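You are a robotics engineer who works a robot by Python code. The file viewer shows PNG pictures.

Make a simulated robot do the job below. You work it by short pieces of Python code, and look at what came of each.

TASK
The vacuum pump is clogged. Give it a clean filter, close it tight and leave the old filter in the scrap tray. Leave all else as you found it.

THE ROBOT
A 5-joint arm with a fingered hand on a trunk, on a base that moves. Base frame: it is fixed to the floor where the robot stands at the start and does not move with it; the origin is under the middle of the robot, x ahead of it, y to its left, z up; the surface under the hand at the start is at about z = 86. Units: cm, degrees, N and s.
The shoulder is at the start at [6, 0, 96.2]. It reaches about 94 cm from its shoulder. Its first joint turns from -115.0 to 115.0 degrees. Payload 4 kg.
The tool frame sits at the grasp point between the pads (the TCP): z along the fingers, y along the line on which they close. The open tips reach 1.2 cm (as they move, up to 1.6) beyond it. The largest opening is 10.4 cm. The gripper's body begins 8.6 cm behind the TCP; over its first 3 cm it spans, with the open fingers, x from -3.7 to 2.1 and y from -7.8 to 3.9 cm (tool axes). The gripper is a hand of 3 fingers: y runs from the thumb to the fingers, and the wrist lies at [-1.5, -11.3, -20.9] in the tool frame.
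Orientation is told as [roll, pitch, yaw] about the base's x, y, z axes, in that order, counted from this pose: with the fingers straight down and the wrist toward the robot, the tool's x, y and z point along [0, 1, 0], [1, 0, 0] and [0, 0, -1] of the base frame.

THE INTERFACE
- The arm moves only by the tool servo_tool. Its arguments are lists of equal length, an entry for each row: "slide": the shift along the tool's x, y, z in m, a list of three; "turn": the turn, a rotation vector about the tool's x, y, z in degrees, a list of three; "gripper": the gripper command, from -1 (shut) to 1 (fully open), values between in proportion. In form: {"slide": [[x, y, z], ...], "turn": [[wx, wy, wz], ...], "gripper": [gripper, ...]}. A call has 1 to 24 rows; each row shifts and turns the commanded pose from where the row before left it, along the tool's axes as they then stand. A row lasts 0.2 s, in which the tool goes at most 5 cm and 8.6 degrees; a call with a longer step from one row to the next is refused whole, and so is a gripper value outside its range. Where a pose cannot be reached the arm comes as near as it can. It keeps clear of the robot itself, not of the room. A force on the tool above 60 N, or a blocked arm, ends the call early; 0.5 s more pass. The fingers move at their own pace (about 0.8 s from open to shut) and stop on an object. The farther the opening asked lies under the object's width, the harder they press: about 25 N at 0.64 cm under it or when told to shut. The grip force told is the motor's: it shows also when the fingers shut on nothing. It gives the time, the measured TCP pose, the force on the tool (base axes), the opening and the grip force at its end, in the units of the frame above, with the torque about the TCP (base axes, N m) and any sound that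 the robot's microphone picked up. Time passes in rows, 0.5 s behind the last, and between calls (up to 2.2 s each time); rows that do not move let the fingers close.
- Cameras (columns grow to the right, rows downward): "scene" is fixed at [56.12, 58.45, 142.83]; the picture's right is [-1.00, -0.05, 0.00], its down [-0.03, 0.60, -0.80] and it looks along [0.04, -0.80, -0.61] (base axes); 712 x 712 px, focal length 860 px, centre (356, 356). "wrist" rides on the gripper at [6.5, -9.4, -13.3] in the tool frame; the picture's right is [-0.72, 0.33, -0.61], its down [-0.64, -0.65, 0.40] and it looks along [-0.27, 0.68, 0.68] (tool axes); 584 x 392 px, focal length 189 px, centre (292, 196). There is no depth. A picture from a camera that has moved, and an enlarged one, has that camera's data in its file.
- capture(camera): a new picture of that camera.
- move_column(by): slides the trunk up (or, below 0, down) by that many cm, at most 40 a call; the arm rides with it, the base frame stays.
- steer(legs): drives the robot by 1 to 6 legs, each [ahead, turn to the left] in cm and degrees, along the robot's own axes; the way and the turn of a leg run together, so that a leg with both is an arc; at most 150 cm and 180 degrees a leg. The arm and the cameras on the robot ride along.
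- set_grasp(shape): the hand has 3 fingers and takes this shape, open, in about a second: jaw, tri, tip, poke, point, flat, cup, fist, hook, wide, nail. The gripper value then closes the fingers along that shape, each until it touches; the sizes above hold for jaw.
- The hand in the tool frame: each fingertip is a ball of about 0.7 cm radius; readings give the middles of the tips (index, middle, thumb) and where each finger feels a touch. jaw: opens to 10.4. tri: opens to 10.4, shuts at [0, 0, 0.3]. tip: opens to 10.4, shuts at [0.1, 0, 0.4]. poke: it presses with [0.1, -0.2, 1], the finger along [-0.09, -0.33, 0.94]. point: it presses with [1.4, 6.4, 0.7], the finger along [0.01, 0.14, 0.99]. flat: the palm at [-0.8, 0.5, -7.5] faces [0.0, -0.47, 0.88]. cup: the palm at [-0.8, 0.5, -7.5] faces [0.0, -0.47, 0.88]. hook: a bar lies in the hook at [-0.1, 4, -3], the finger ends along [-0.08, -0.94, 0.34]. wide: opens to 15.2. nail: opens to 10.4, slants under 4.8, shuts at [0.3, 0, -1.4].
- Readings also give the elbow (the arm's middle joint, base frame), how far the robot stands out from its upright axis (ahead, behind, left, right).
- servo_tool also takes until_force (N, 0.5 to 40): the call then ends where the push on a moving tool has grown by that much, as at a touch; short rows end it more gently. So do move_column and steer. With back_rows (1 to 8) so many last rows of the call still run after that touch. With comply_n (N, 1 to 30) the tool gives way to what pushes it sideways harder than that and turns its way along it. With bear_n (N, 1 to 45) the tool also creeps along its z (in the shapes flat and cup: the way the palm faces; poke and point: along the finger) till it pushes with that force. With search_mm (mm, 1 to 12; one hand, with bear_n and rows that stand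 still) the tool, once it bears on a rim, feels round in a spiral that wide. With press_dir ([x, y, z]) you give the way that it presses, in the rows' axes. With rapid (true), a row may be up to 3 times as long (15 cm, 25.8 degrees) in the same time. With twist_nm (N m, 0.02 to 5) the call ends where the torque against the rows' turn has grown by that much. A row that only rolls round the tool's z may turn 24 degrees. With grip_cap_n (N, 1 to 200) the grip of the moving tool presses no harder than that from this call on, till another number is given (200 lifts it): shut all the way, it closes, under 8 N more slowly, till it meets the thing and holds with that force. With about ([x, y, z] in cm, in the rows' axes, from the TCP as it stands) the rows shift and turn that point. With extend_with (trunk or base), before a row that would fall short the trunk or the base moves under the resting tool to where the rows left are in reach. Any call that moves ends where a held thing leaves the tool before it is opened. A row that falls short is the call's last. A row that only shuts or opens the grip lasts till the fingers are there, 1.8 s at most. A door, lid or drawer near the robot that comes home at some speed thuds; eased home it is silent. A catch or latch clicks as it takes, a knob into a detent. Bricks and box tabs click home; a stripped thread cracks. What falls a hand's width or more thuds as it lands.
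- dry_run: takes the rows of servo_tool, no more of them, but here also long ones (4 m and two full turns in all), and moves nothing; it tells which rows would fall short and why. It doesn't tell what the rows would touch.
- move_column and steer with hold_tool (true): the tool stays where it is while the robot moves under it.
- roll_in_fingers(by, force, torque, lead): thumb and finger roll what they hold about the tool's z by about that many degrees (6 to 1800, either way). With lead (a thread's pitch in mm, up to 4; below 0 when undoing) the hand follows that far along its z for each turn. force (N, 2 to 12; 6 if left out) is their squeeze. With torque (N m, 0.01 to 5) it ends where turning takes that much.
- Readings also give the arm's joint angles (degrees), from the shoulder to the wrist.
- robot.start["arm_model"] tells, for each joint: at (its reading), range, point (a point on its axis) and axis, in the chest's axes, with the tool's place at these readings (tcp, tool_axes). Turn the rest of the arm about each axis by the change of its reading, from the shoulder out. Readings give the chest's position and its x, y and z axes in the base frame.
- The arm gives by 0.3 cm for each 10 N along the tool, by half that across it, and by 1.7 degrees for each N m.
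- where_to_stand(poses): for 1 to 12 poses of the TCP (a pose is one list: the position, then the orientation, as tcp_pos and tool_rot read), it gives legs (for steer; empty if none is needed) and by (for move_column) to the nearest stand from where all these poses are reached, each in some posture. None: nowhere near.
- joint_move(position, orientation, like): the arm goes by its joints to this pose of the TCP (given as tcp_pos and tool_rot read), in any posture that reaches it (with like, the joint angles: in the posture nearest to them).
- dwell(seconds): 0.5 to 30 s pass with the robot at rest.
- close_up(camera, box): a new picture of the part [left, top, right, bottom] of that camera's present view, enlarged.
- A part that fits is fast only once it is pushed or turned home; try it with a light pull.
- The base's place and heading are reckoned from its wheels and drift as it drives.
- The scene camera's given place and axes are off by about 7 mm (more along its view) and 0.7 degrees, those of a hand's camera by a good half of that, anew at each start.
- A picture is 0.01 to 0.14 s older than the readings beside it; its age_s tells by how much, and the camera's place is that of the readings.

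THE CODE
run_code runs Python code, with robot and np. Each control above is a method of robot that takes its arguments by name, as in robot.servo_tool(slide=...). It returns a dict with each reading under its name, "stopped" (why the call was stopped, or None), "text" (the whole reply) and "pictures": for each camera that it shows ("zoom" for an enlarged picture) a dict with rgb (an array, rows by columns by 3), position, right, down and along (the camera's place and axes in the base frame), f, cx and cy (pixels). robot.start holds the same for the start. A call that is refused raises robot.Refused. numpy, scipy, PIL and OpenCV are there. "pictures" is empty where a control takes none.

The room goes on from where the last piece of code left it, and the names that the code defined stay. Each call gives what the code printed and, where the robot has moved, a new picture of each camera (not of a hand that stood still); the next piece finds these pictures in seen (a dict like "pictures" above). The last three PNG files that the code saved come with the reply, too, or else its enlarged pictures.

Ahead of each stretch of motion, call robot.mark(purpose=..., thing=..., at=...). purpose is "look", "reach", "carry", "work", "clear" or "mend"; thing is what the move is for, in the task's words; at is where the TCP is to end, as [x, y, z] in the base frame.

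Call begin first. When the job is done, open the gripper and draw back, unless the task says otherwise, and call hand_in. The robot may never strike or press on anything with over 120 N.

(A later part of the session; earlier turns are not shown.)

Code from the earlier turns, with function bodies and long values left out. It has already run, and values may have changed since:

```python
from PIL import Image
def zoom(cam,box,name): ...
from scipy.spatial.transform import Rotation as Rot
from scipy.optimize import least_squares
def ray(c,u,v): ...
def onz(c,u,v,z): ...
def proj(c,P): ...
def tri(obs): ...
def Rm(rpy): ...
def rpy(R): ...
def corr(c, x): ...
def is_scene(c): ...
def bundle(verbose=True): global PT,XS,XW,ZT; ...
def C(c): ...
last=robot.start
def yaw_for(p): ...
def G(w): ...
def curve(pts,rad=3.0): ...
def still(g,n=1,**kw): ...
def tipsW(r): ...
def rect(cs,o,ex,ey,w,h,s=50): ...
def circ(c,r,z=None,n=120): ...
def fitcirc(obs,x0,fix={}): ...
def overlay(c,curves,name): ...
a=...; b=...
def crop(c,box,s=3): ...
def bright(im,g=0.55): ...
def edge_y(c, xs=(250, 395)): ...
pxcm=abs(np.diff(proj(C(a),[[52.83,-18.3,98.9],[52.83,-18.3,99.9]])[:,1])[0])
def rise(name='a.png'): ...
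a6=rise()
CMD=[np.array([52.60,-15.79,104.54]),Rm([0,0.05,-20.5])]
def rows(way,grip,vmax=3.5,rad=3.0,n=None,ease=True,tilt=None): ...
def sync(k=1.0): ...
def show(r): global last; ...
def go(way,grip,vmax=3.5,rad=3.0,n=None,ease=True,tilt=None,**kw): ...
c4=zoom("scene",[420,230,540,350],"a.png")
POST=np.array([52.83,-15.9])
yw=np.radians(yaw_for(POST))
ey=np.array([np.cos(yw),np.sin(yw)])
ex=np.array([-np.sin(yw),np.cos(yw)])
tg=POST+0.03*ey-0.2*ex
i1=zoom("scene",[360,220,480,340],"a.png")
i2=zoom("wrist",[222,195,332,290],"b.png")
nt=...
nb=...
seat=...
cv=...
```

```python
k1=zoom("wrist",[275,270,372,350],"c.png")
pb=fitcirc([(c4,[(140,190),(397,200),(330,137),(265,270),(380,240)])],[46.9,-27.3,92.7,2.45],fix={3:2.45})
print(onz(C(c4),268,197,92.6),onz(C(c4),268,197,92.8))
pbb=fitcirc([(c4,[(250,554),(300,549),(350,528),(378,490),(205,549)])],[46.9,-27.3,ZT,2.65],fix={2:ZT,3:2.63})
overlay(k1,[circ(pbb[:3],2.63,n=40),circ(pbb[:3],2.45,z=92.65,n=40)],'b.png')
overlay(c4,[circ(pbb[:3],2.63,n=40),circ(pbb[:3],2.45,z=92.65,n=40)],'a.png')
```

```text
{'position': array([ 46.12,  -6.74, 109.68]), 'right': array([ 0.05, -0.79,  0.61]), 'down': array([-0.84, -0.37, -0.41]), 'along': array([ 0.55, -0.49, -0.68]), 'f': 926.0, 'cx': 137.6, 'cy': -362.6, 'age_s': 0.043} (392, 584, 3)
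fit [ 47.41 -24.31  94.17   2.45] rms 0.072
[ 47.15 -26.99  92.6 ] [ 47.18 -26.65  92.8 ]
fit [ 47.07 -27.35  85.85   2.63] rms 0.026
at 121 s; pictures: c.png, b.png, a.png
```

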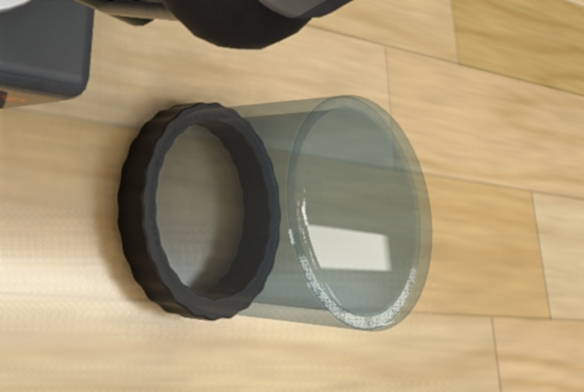

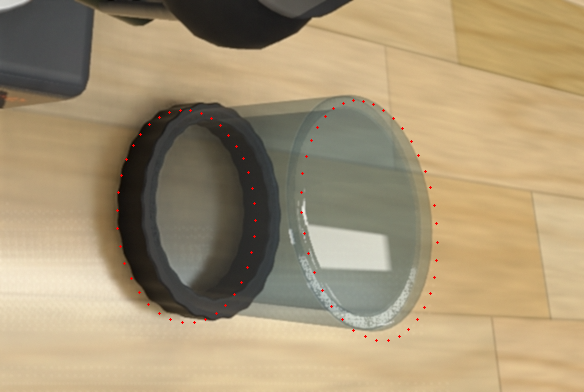

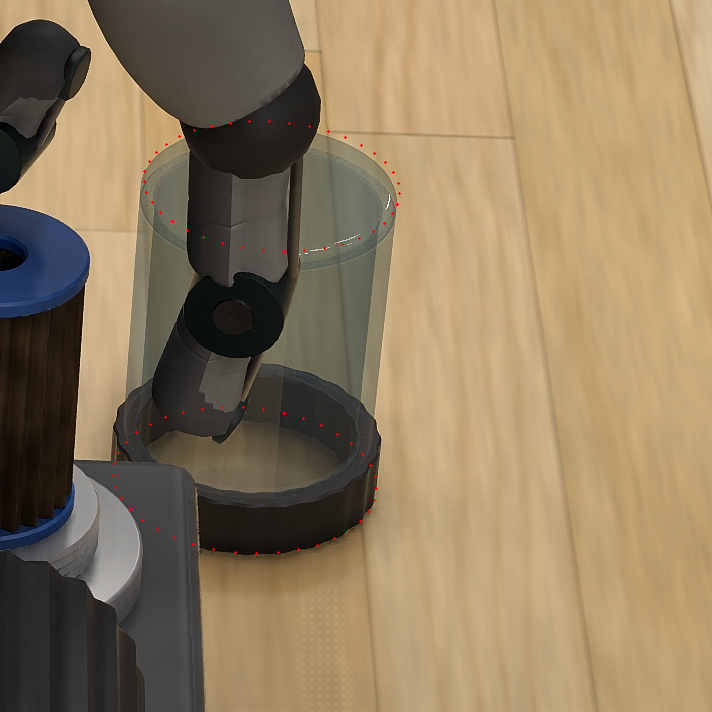

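```python
CMD[0]=np.array([52.83,-16.1,96.35])
robot.mark(purpose="clear",thing="clean filter",at=[51,-20,96.6])
still(G(5.6),1)
PK=np.array([47.08,-27.33]);yw=np.radians(yaw_for(PK));ey=np.array([np.cos(yw),np.sin(yw)]);ex=np.array([-np.sin(yw),np.cos(yw)])
tg=PK+0.12*ey
robot.mark(purpose="reach",thing="filter bowl",at=list(tg)+[90.7])
r=go([[51.4,-19.8,96.6],list(tg)+[96.3],list(tg)+[90.7]],lambda p:G(5.6 if p[1]>-17.5 else 6.6),vmax=2.2,rad=[2,2.2])
err=np.array(last['tcp_pos'][:2])-tg;print('err tool x,y',err@ex,err@ey)
l1=zoom("scene",[400,225,520,345],"a.png")
l2=zoom("wrist",[222,195,332,290],"b.png")
```

```text
time: 122.2
tcp_pos: [52.78, -15.99, 96.28]
tool_rot: [0.1, -0.2, -20.8]
force: [-0.1, -0.6, 0.5]
mean force: [0.04, -0.78, 0.4]
wrist_torque: [0.0, 0.01, 0.02]
opening: 5.55
grasp_force: 0.0
fingertips: [[-0.03, 3.51, 0.27], [-0.92, -0.44, -4.81], [-0.05, -3.52, 0.28]]
joint angles: [20.7, 12.1, 0.0, 124.2, 0.0, 6.5, 0.1] 
--
time: 124.8
tcp_pos: [47.05, -27.4, 90.65]
tool_rot: [0.1, 0.3, -35.4]
force: [0.1, 0.4, -0.2]
wrist_torque: [-0.03, 0.01, -0.04]
opening: 6.31
grasp_force: 0.0
fingertips: [[0.06, 4.06, 0.24], [-0.87, -0.41, -4.74], [-0.08, -4.04, 0.33]]
joint angles: [35.5, 19.4, 0.0, 125.9, 0.0, -2.0, 0.0] 
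--
err tool x,y -0.07441120608352562 -0.10378357594304259
{'position': array([ 56.12,  58.45, 142.83]), 'right': array([-1.  , -0.05,  0.  ]), 'down': array([-0.03,  0.6 , -0.8 ]), 'along': array([ 0.04, -0.8 , -0.61]), 'f': 5100.8, 'cx': -261.1, 'cy': 777.3, 'age_s': 0.042} (712, 712, 3)
{'position': array([ 43.08, -16.66, 103.99]), 'right': array([-0.15, -0.78,  0.61]), 'down': array([-0.9 , -0.14, -0.4 ]), 'along': array([ 0.4 , -0.61, -0.68]), 'f': 779.7, 'cx': 353.9, 'cy': 4.1, 'age_s': 0.018} (392, 584, 3)
at 125 s; pictures: scene, wrist, a.png, b.png
```

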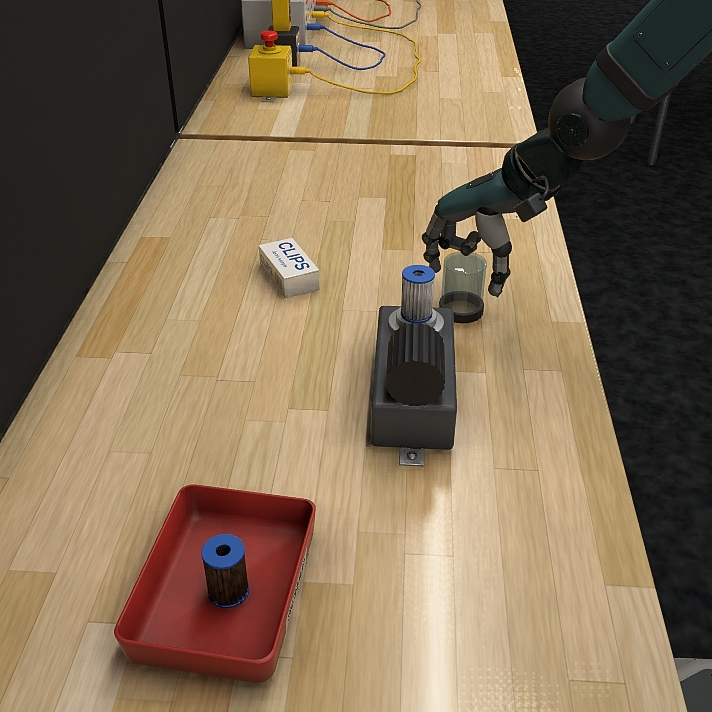

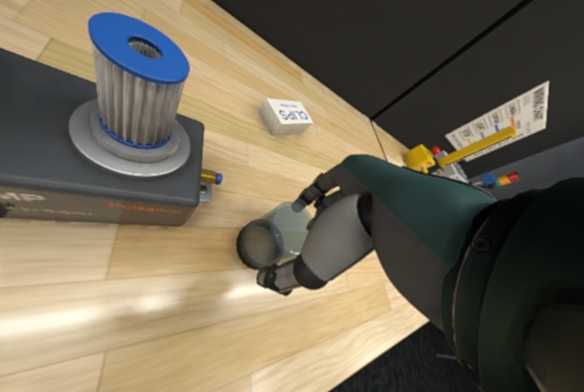

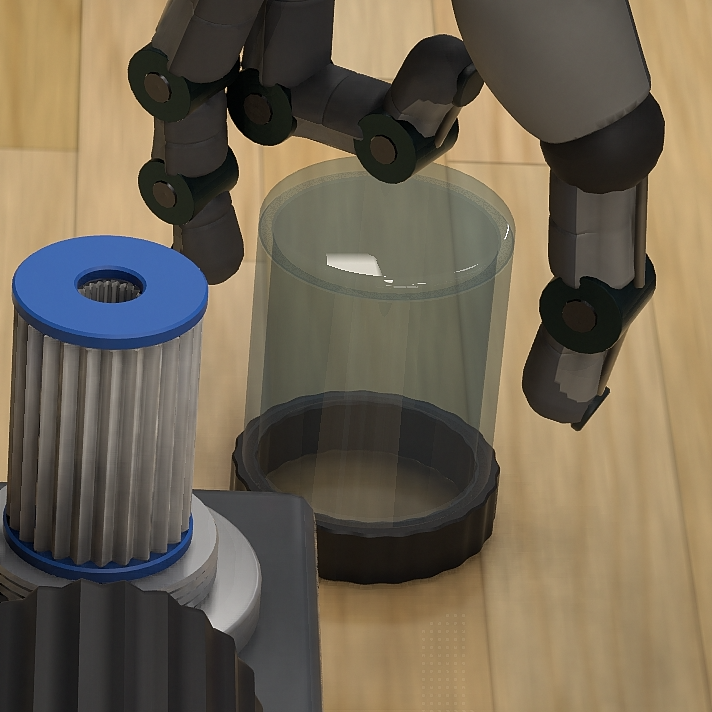

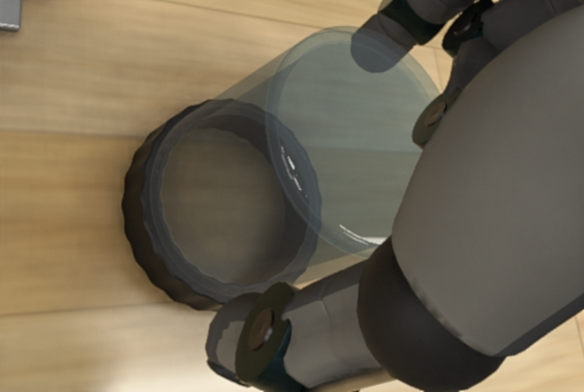

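```python
r=still(-1,1,grip_cap_n=10);gB=last
AX=np.array([52.81,-15.88]);yw=np.radians(yaw_for(AX));ey=np.array([np.cos(yw),np.sin(yw)]);ex=np.array([-np.sin(yw),np.cos(yw)])
tg=AX+0.1*ey-0.07*ex
robot.mark(purpose="carry",thing="filter bowl, back onto the pump",at=list(tg)+[97.5])
r=go([[47.15,-27.4,104.4],list(tg)+[104.4],list(tg)+[103.3]],-1,vmax=2.8,rad=[5,1])
stH2=last
m1=zoom("scene",[350,190,490,330],"a.png")
m2=zoom("wrist",[200,190,330,300],"b.png")
```

```text
time: 126.1
tcp_pos: [47.02, -27.4, 90.7]
tool_rot: [0.0, 0.3, -35.5]
force: [-0.6, -0.9, 0.0]
mean force: [-0.12, -0.16, 0.02]
wrist_torque: [0.01, -0.03, -0.01]
opening: 4.33
grasp_force: 9.8
fingertips: [[0.03, 2.73, 0.44], [-0.85, -0.29, -4.98], [-0.05, -3.16, 0.3]]
touch: [[0.06, 2.31, 0.31], -, [0.13, -2.61, 0.34]]
joint angles: [35.5, 19.3, 0.0, 125.9, 0.0, -2.0, 0.0] 
--
time: 129.0
tcp_pos: [52.96, -15.89, 103.27]
tool_rot: [0.2, 0.4, -20.5]
force: [0.8, 0.7, -0.2]
wrist_torque: [0.03, 0.04, 0.02]
opening: 4.05
grasp_force: 9.8
fingertips: [[0.03, 2.73, 0.44], [-0.86, -0.17, -5.87], [-0.05, -3.16, 0.3]]
touch: [[0.01, 2.3, 0.4], -, [0.11, -2.54, 0.36]]
joint angles: [20.5, 5.6, 0.0, 119.0, 0.0, 18.8, 0.1] 
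--
{'position': array([ 56.12,  58.45, 142.83]), 'right': array([-1.  , -0.05,  0.  ]), 'down': array([-0.03,  0.6 , -0.8 ]), 'along': array([ 0.04, -0.8 , -0.61]), 'f': 4372.1, 'cx': 30.5, 'cy': 844.2, 'age_s': 0.014} (712, 712, 3)
{'position': array([ 46.39,  -6.64, 116.73]), 'right': array([ 0.06, -0.79,  0.61]), 'down': array([-0.84, -0.37, -0.4 ]), 'along': array([ 0.54, -0.49, -0.68]), 'f': 673.4, 'cx': 388.2, 'cy': 21.4, 'age_s': 0.024} (392, 584, 3)
at 129 s; pictures: scene, wrist, a.png, b.png
```

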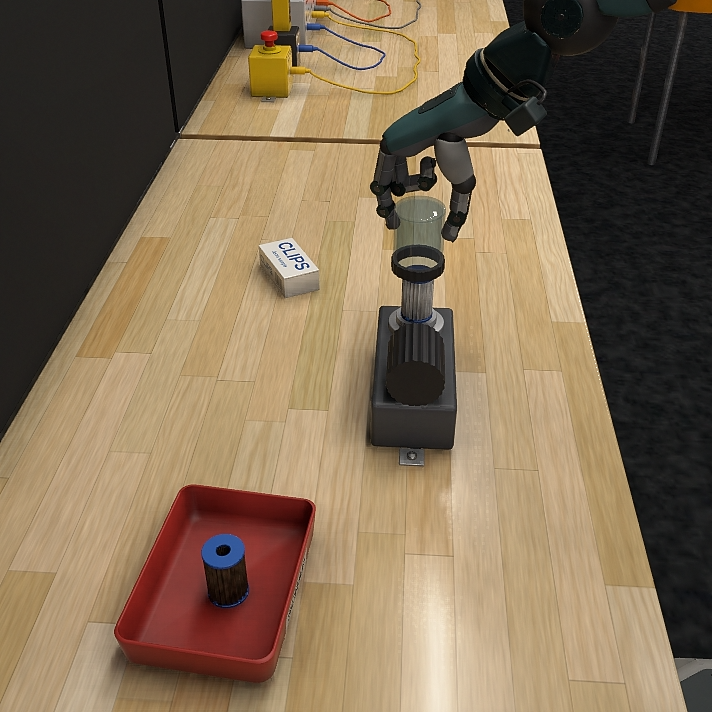

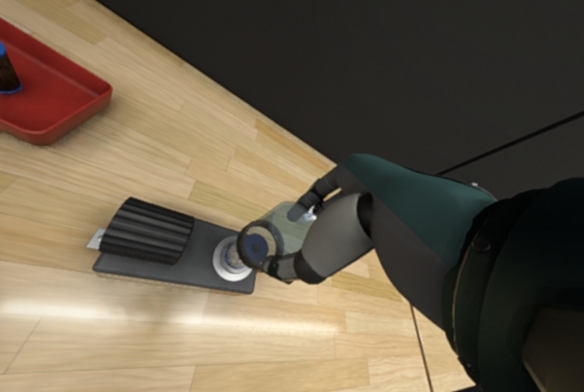

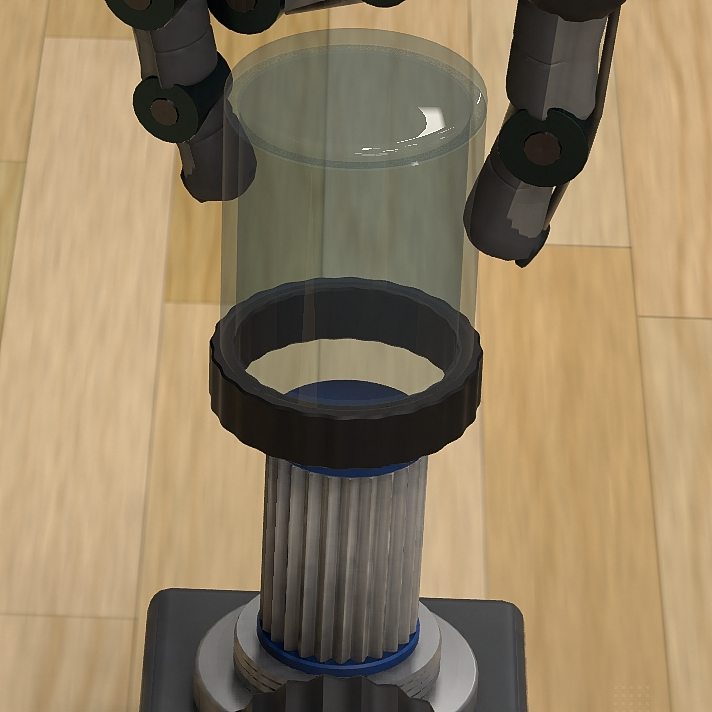

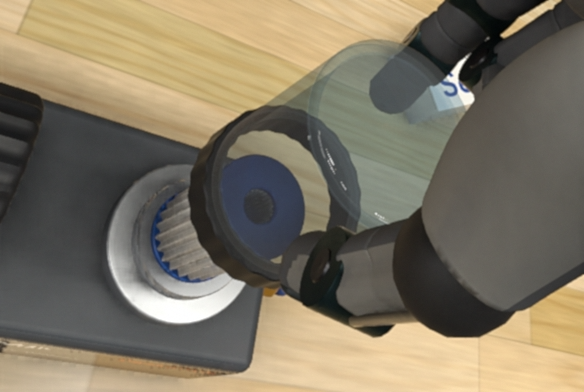

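```python
bt2=fitcirc([(m2,[(370,40),(330,57),(307,110),(318,165),(345,205),(415,52)]),(m1,[(356,28),(488,98),(224,95),(280,41),(435,43)])],[52.85,-15.9,105,2.43])
bb2=fitcirc([(m2,[(189,195),(197,237),(222,270),(255,288),(200,150)]),(m1,[(209,392),(481,398),(345,469),(265,454),(430,452)])],[52.85,-15.9,98.5,2.63])
ft2=fitcirc([(m2,[(255,154),(305,210),(290,172),(295,243),(228,164)]),(m1,[(347,379),(300,388),(395,388)])],[52.85,-15.9,97.9,1.65],fix={3:1.65})
cv=[circ(bt2[:3],bt2[3],n=40),circ(bb2[:3],bb2[3],n=40),circ(ft2[:3],ft2[3],n=30),circ(seat[:3],seat[3],n=40)]
overlay(m1,cv,'a.png');overlay(m2,cv,'b.png')
print(CMD[0],rpy(CMD[1]))
```

```text
fit [ 53.   -15.67 105.18   2.48] rms 0.045
fit [ 53.   -15.94  98.42   2.64] rms 0.047
fit [ 52.88 -15.88  97.85   1.65] rms 0.024
[ 52.9  -15.95 103.29] [  0.06   0.12 -20.63]
at 129 s; pictures: a.png, b.png
```

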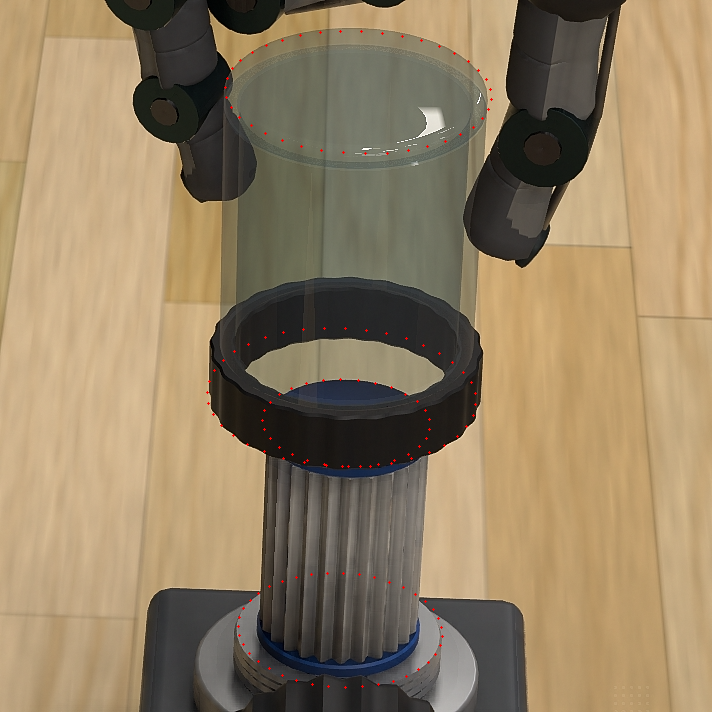

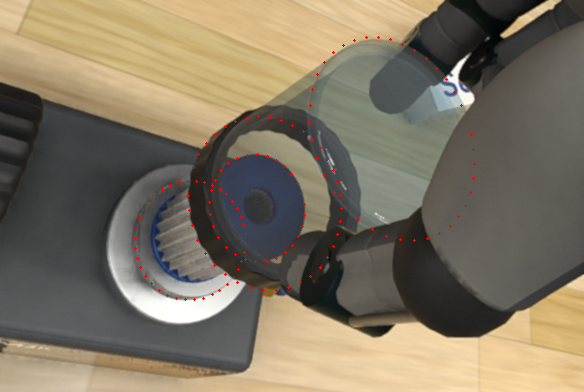

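```python
r=go([[52.8,-15.88,102.6],[52.8,-15.88,98.6]],-1,vmax=0.6,rad=0.3,ease=False,until_force=3)
if not r['stopped']:
    r=go([[52.8,-15.88,96.9]],-1,vmax=0.2,ease=False,until_force=3)
n1=rise('a.png')
n2=zoom("wrist",[205,190,335,290],"b.png")
```

```text
time: 131.4
tcp_pos: [52.87, -15.82, 98.57]
tool_rot: [0.0, 0.3, -20.6]
force: [-0.4, -0.1, -0.5]
wrist_torque: [-0.04, 0.0, -0.04]
opening: 4.15
grasp_force: 10.3
fingertips: [[-0.03, 2.62, 0.4], [-0.86, -0.17, -5.87], [-0.24, -3.1, 0.31]]
touch: [[-0.05, 2.25, 0.4], -, [-0.13, -2.59, 0.3]]
joint angles: [20.5, 9.9, 0.0, 122.5, 0.0, 10.9, 0.2] 
--
time: 133.5
tcp_pos: [52.83, -15.89, 97.63]
tool_rot: [0.1, -0.4, -20.7]
force: [-0.3, -1.6, 1.2]
wrist_torque: [-0.01, -0.07, -0.04]
opening: 4.33
grasp_force: 9.8
fingertips: [[0.05, 2.69, 0.48], [-0.86, -0.17, -5.87], [0.02, -3.11, 0.32]]
touch: [[0.16, 2.22, 0.35], -, [0.06, -2.51, 0.32]]
joint angles: [20.5, 10.5, 0.0, 123.8, 0.0, 8.4, 0.2]
stopped in row 8: the force on the tool changed by as much as was asked; the commanded pose now lies on the row's line, as far along as the tool got 
--
rise mm 5.409787427777171 (np.float64(-27.703879067815137), 29)
{'position': array([ 46.05,  -6.56, 110.86]), 'right': array([ 0.05, -0.79,  0.61]), 'down': array([-0.83, -0.37, -0.41]), 'along': array([ 0.55, -0.49, -0.68]), 'f': 740.8, 'cx': 378.2, 'cy': 23.5, 'age_s': 0.016} (392, 584, 3)
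at 133 s; pictures: scene, wrist, a.png, b.png
```

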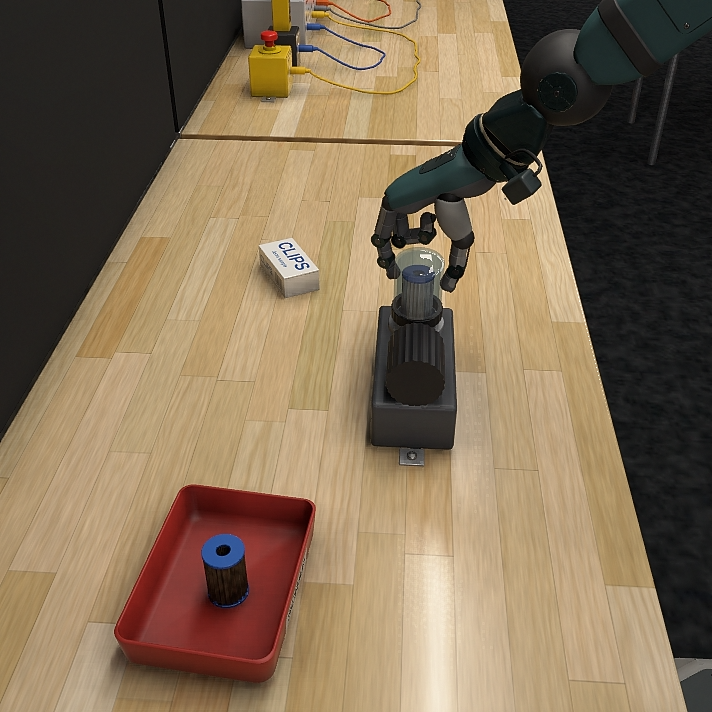

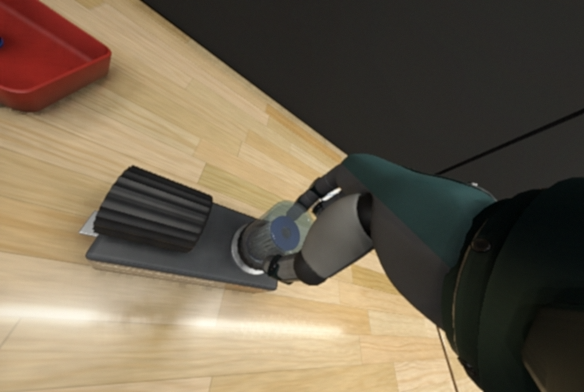

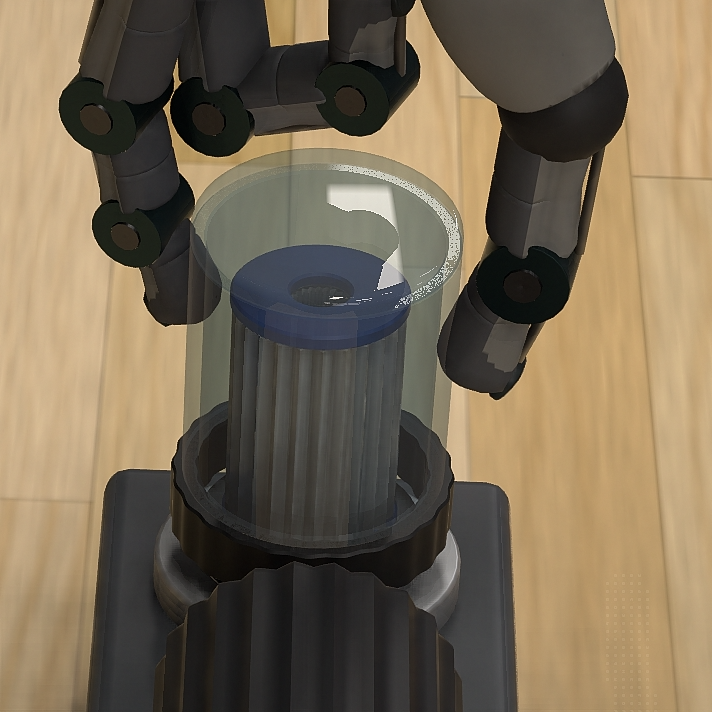

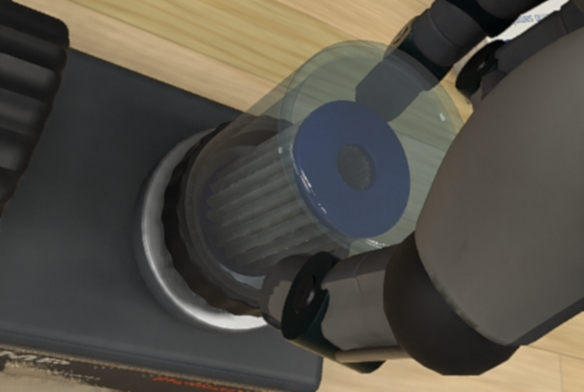

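```python
o1=zoom("scene",[360,235,480,355],"c.png")
def bowl_curves(x,n=40):
    c=np.array(x[:3]);R=Rot.from_rotvec(np.radians([x[3],x[4],0])).as_matrix()
    return [c+circ([0,0,h],r,n=n)@R.T for h,r in ((6.62,2.43),(1.2,2.63),(0,2.63))]
def fitbowl(obs,x0=[52.83,-15.88,92.7,0,0]):
    def res(x):
        cv=bowl_curves(x,1500);r=[]
        for c,k,pts in obs:
            q=proj(C(c),cv[k]);ctr=q.mean(0);dist=np.linalg.norm(x[:3]-c['position'])
            for p in pts:
                d=np.linalg.norm(q-p,axis=1);i=d.argmin();t=q[(i+1)%1499]-q[i-1 if i>0 else 1498];nrm=np.array([t[1],-t[0]]);nrm/=np.linalg.norm(nrm)
                r.append((p-q[i])@nrm*dist/c['f'])
        return np.array(r)
    s=least_squares(res,np.array(x0,float)+[0,0,0,.1,.1],diff_step=None,x_scale=[1,1,1,8,8]);print('bowl',s.x,'rms',np.sqrt(np.mean(s.fun**2)).round(3));return s.x
xa=fitbowl([(a,0,[(322,176),(188,252),(459,254),(240,194),(410,197)]),(a,1,[(170,505),(449,510),(205,549),(415,555)]),(b,0,[(370,65),(330,79),(297,130),(300,195)]),(b,2,[(158,228),(172,275),(210,311),(175,178)])])
xn=fitbowl([(n1,0,[(325,148),(190,228),(464,235),(240,167),(415,171)]),(n1,1,[(172,475),(454,483),(205,528),(415,537),(310,557),(215,408),(412,412)]),(n2,0,[(355,40),(310,56),(279,110),(284,175),(395,50)]),(n2,2,[(161,218),(175,270),(215,307),(178,165)])])
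overlay(n1,bowl_curves(xn),'a.png');overlay(n2,bowl_curves(xn),'b.png')
```

```text
{'position': array([ 56.12,  58.45, 142.83]), 'right': array([-1.  , -0.05,  0.  ]), 'down': array([-0.03,  0.6 , -0.8 ]), 'along': array([ 0.04, -0.8 , -0.61]), 'f': 5100.8, 'cx': -23.7, 'cy': 717.9, 'age_s': 0.04} (712, 712, 3)
bowl [ 53.01 -16.02  92.16  -1.69  -1.79] rms 0.083
bowl [ 52.82 -16.    92.8   -5.54  -0.46] rms 0.058
at 133 s; pictures: c.png, a.png, b.png
```

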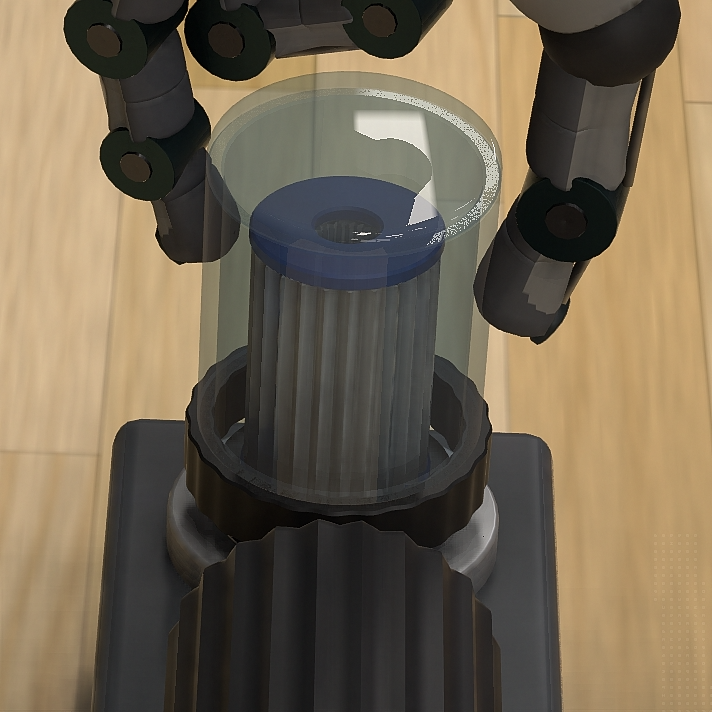

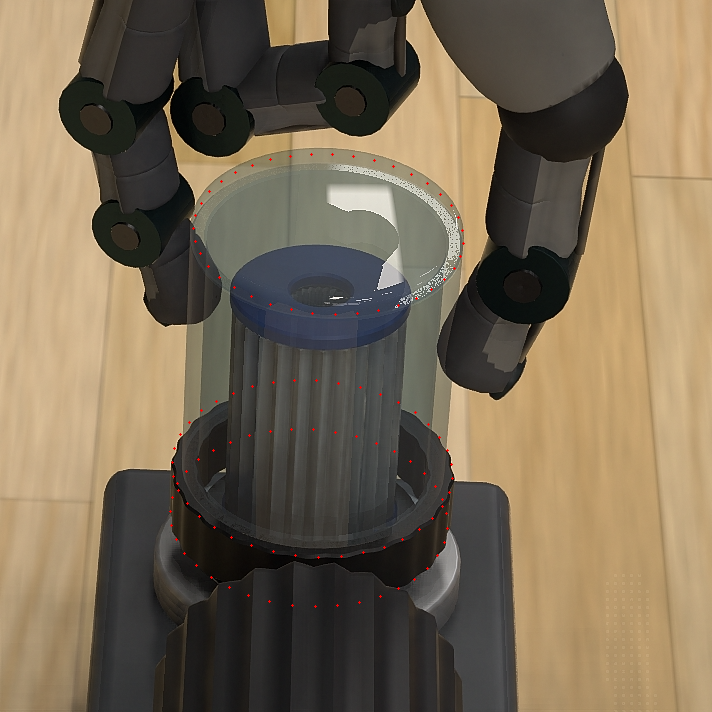

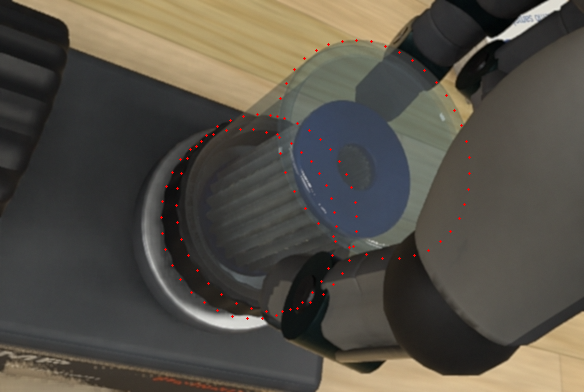

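```python
robot.mark(purpose="mend",thing="filter bowl, cocked on the neck",at=[52.8,-16.17,97.55])
r=show(robot.servo_tool(slide=[[-0.001,0.0002,0]]*3+[[0,0,0]]*2,turn=[[0,0,0]]*5,gripper=[-1]*5))
n3=rise('a.png')
n4=zoom("wrist",[205,190,335,290],"b.png")
```

```text
time: 134.5
tcp_pos: [52.72, -16.18, 97.52]
tool_rot: [-0.1, 0.4, -20.7]
force: [-0.1, -0.3, -0.7]
mean force: [0.34, -0.41, -0.49]
wrist_torque: [0.0, 0.03, 0.05]
opening: 4.35
grasp_force: 9.8
fingertips: [[0.05, 2.69, 0.48], [-0.86, -0.17, -5.87], [0.07, -3.05, 0.21]]
touch: [[0.05, 2.29, 0.39], -, [0.09, -2.49, 0.31]]
joint angles: [20.9, 10.9, 0.0, 123.3, 0.0, 9.1, -0.2] 
--
rise mm 5.4433734676690015 (np.float64(-27.863655546227022), 29)
{'position': array([ 46.15,  -6.81, 110.94]), 'right': array([ 0.05, -0.79,  0.61]), 'down': array([-0.84, -0.37, -0.4 ]), 'along': array([ 0.54, -0.49, -0.68]), 'f': 740.8, 'cx': 378.2, 'cy': 23.5, 'age_s': 0.014} (392, 584, 3)
at 135 s; pictures: scene, wrist, a.png, b.png
```

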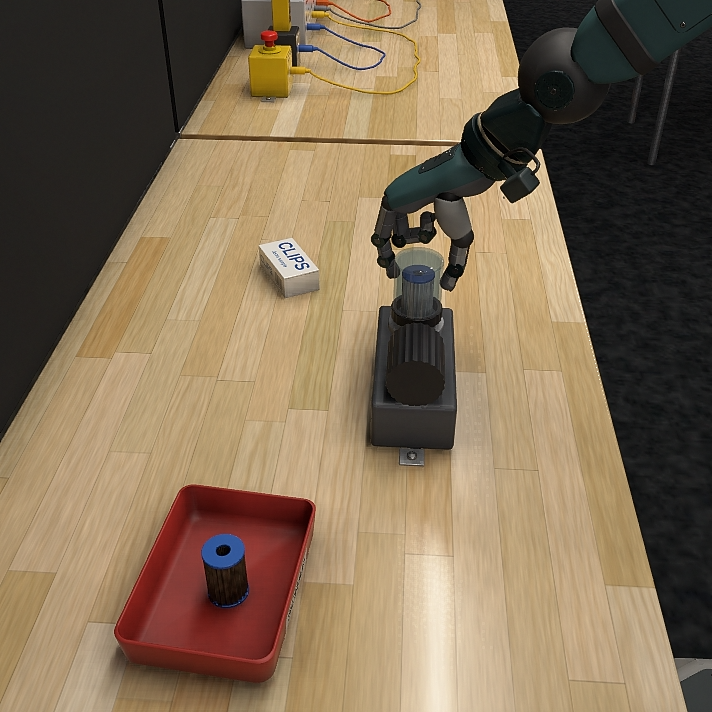

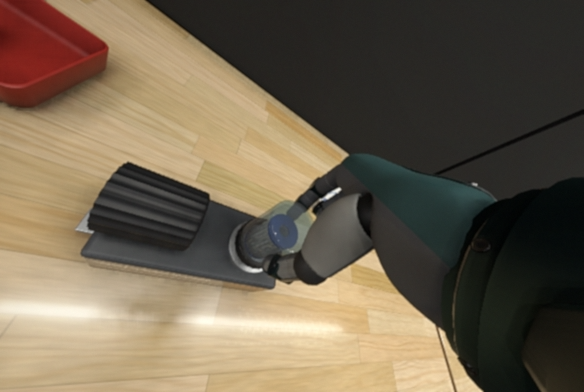

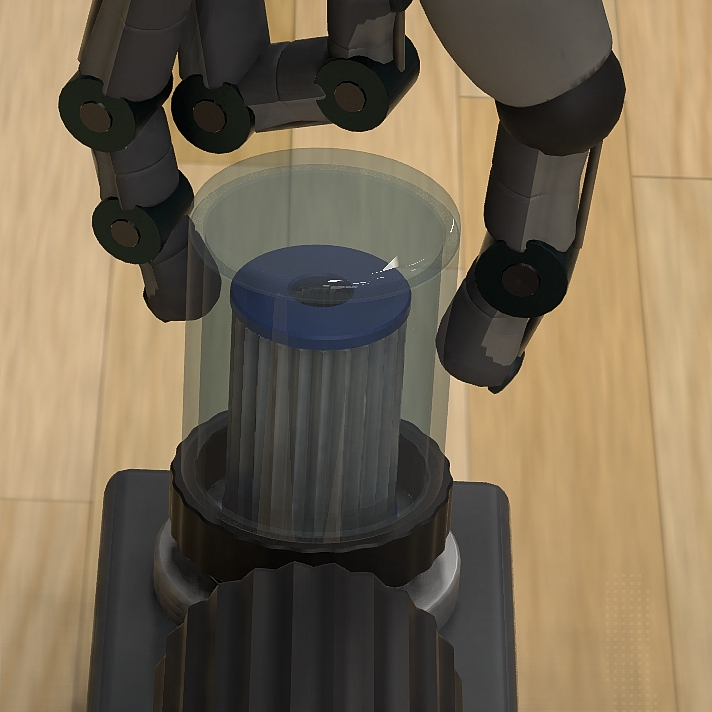

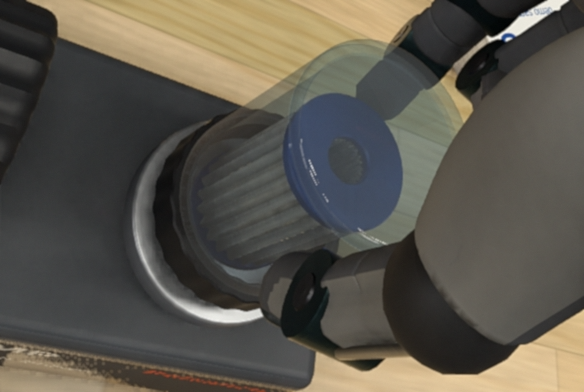

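```python
robot.mark(purpose="work",thing="seat the filter bowl on its thread",at=[52.75,-16.15,97.3])
r=show(robot.servo_tool(slide=[[0,0,0.001]]*4,turn=[[0,0,0]]*4,gripper=[-1]*4,until_force=2.5))
n5=rise('a.png')
n6=zoom("wrist",[205,190,335,290],"b.png")
Image.fromarray(bright(np.hstack([crop(a6,(150,130,490,620),2),crop(n5,(150,130,490,620),2)]),0.7)).save('c.png')
```

```text
time: 135.6
tcp_pos: [52.73, -16.18, 97.49]
tool_rot: [-0.1, 0.3, -20.7]
force: [-0.7, -0.7, 0.6]
wrist_torque: [0.02, 0.05, -0.04]
opening: 4.37
grasp_force: 10.1
fingertips: [[0.05, 2.69, 0.48], [-0.86, -0.17, -5.87], [0.07, -3.05, 0.21]]
touch: [[0.12, 2.26, 0.37], -, [0.16, -2.5, 0.34]]
joint angles: [20.9, 10.9, 0.0, 123.3, 0.0, 9.1, -0.2]
stopped in row 3: the force on the tool changed by as much as was asked; the commanded pose now lies on the row's line, as far along as the tool got 
--
rise mm 5.4405568940218805 (np.float64(-27.850256460774432), 29)
{'position': array([ 46.15,  -6.81, 110.9 ]), 'right': array([ 0.05, -0.79,  0.61]), 'down': array([-0.84, -0.37, -0.4 ]), 'along': array([ 0.54, -0.49, -0.68]), 'f': 740.8, 'cx': 378.2, 'cy': 23.5, 'age_s': 0.016} (392, 584, 3)
at 136 s; pictures: scene, wrist, a.png, b.png, c.png
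```

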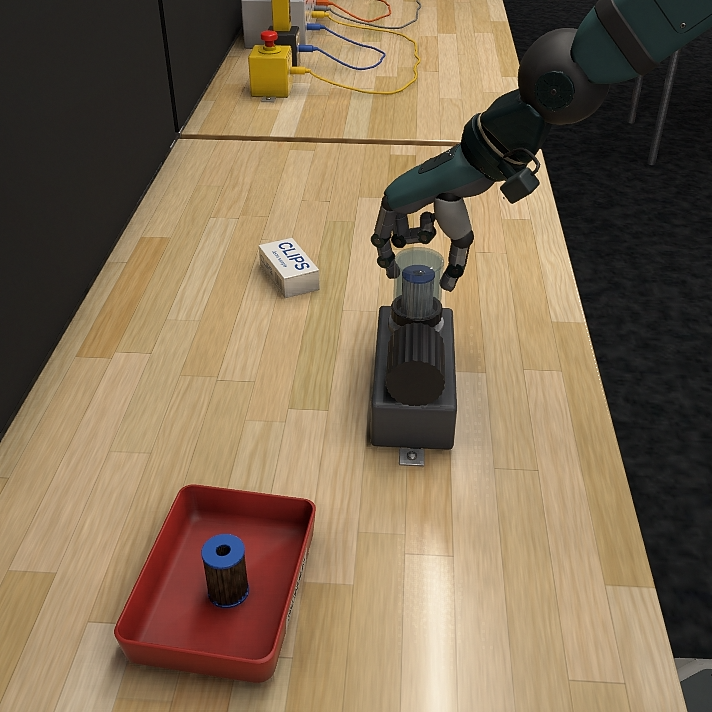

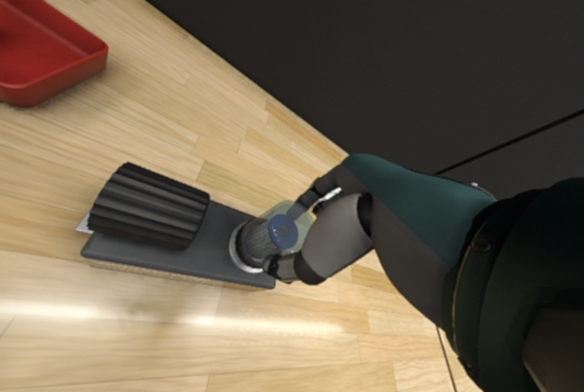

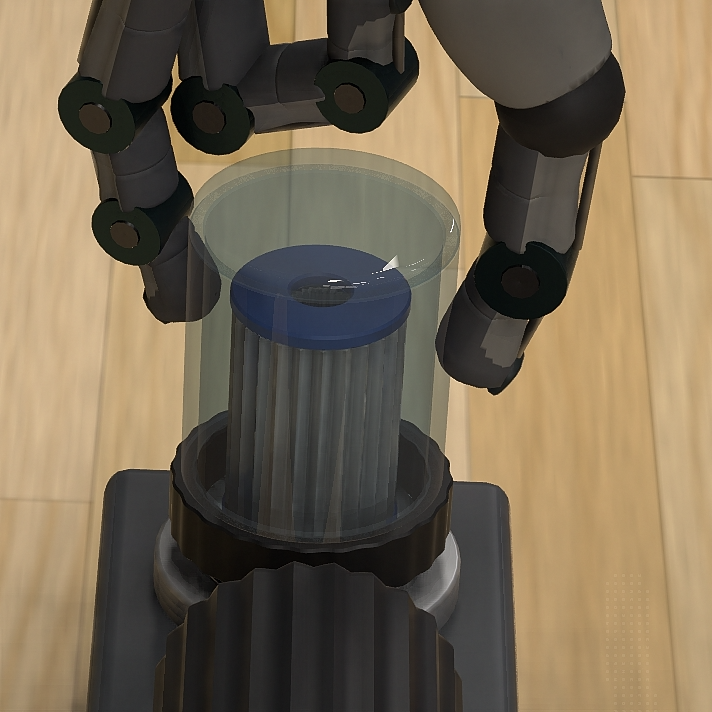

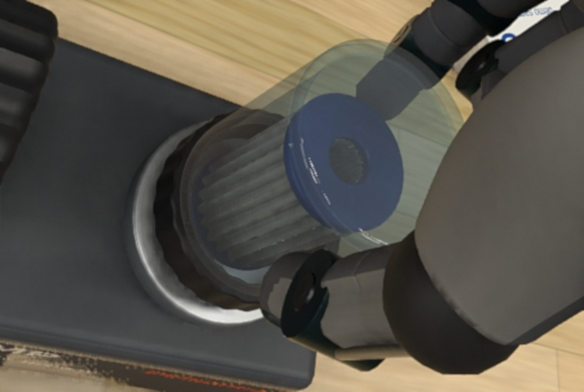

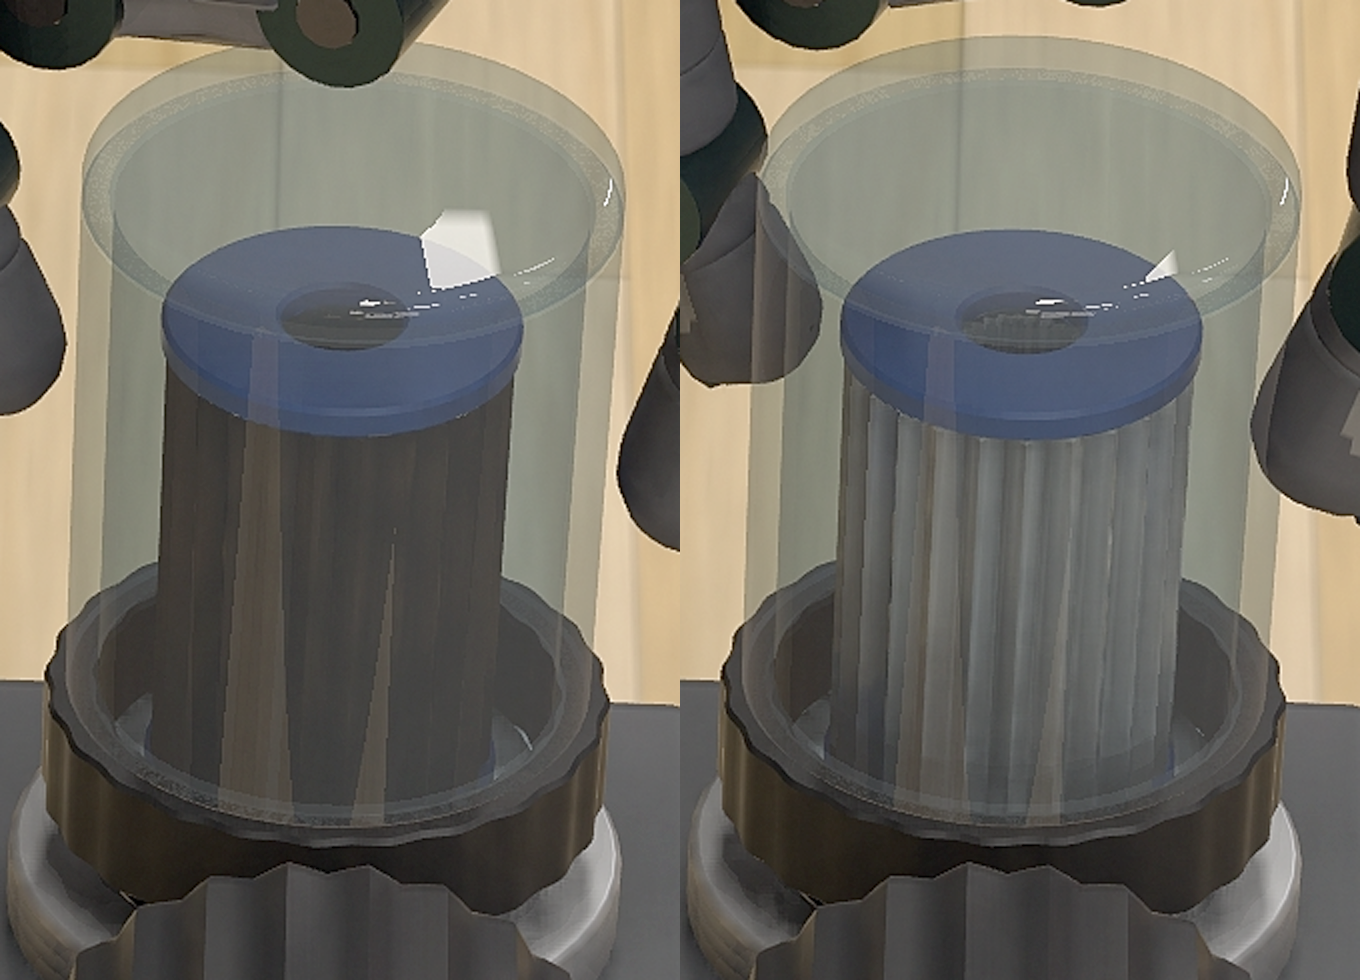

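```python
e0=edge_y(a)[0];print('ref',e0,[(e0-edge_y(c)[0])/pxcm*10 for c in (a6,n5)])
sync();CMD[0][2]-=0.05
robot.mark(purpose="work",thing="screw the filter bowl shut",at=[52.88,-15.9,97.35])
d,end=rows([[52.88,-15.9,97.35]],G(5.4),n=1,ease=False)
d={'slide':[[0,0,0]]*2+d['slide'],'turn':[[0,0,0]]*2+d['turn'],'gripper':[G(5.4)]*3}
r=show(robot.servo_tool(**d));CMD[0],CMD[1]=end
n7=rise('b.png')
r=show(robot.roll_in_fingers(by=200,force=7))
n8=rise('a.png')
```

```text
ref 0.5023464764638135 [np.float64(6.086265104709588), np.float64(5.959898870924732)]
time: 137.1
tcp_pos: [53.01, -15.98, 97.39]
tool_rot: [0.1, -0.2, -20.7]
force: [0.6, 0.7, 0.5]
wrist_torque: [0.02, 0.0, -0.01]
opening: 5.27
grasp_force: 0.1
fingertips: [[0.0, 3.21, 0.39], [-0.89, -0.41, -4.7], [-0.05, -3.51, 0.26]]
joint angles: [20.6, 11.0, 0.0, 123.5, 0.0, 8.3, 0.2] 
--
rise mm 6.085835849036031 (np.float64(-28.449367488131728), 10)
time: 154.1
tcp_pos: [52.94, -15.95, 97.54]
tool_rot: [0.1, -0.3, -20.7]
force: [0.2, 0.2, 0.1]
mean force: [-1.5, -0.24, 0.29]
wrist_torque: [-0.04, -0.03, 0.01]
opening: 5.95
grasp_force: 0.0
fingertips: [[0.8, 2.98, 0.43], [-0.84, -0.31, -5.08], [-0.84, -3.52, 0.38]]
joint angles: [20.5, 11.0, 0.0, 123.4, 0.0, 8.3, 0.2]
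fingers rolled: 199.0
strokes: 7 
--
rise mm 4.546592839365454 (np.float64(-21.126836213311947), 15)
at 154 s; pictures: scene, wrist, b.png, a.png
```

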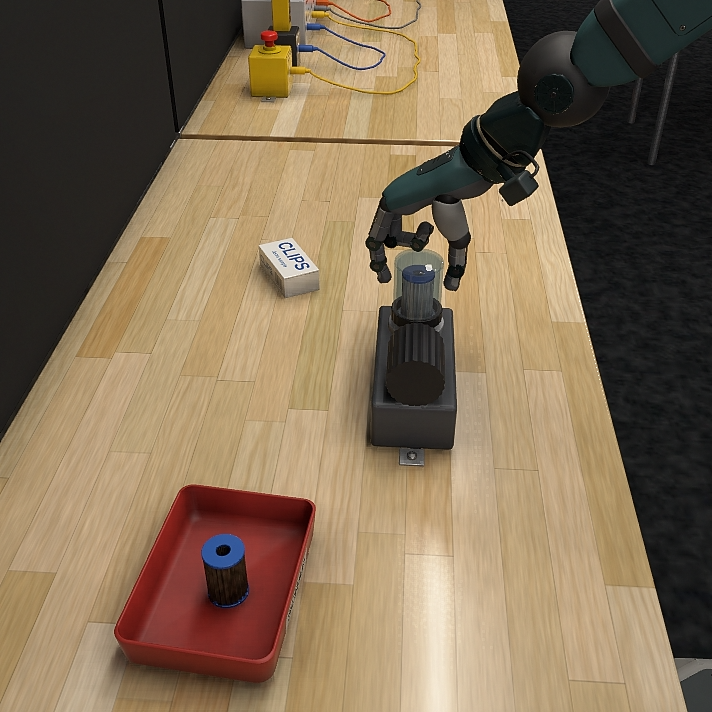

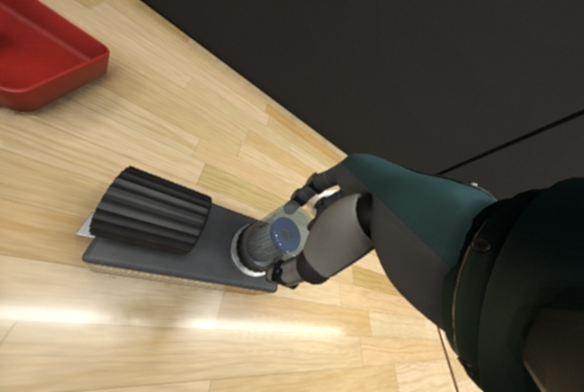

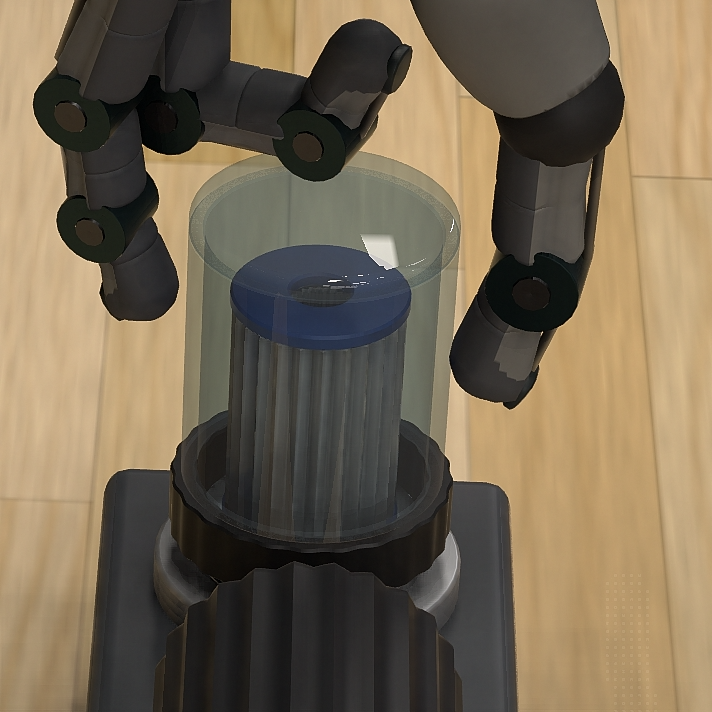

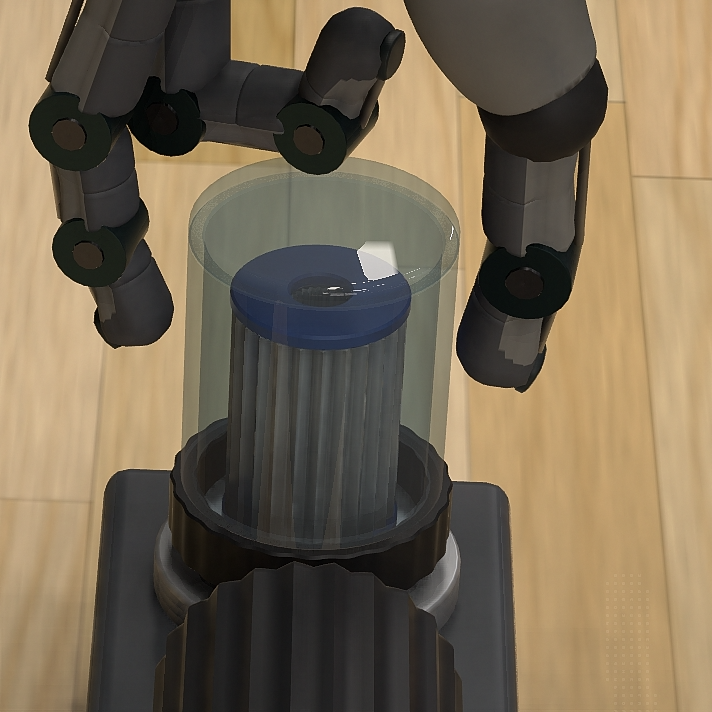

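```python
r=show(robot.roll_in_fingers(by=340,force=8))
n9=rise('a.png')
```

```text
time: 180.8
tcp_pos: [52.94, -15.95, 97.54]
tool_rot: [0.1, -0.3, -20.7]
force: [0.1, -0.5, -0.2]
mean force: [0.19, -0.22, -0.14]
wrist_torque: [0.01, 0.03, 0.04]
opening: 6.49
grasp_force: 0.1
fingertips: [[0.87, 2.87, 0.38], [-0.84, -0.31, -5.08], [-0.96, -3.37, 0.46]]
joint angles: [20.5, 11.0, 0.0, 123.4, 0.0, 8.3, 0.2]
fingers rolled: 339.0
strokes: 12 
--
rise mm 1.9900895948045694 (np.float64(-8.964965186539047), 18)
at 181 s; pictures: scene, wrist, a.png
```

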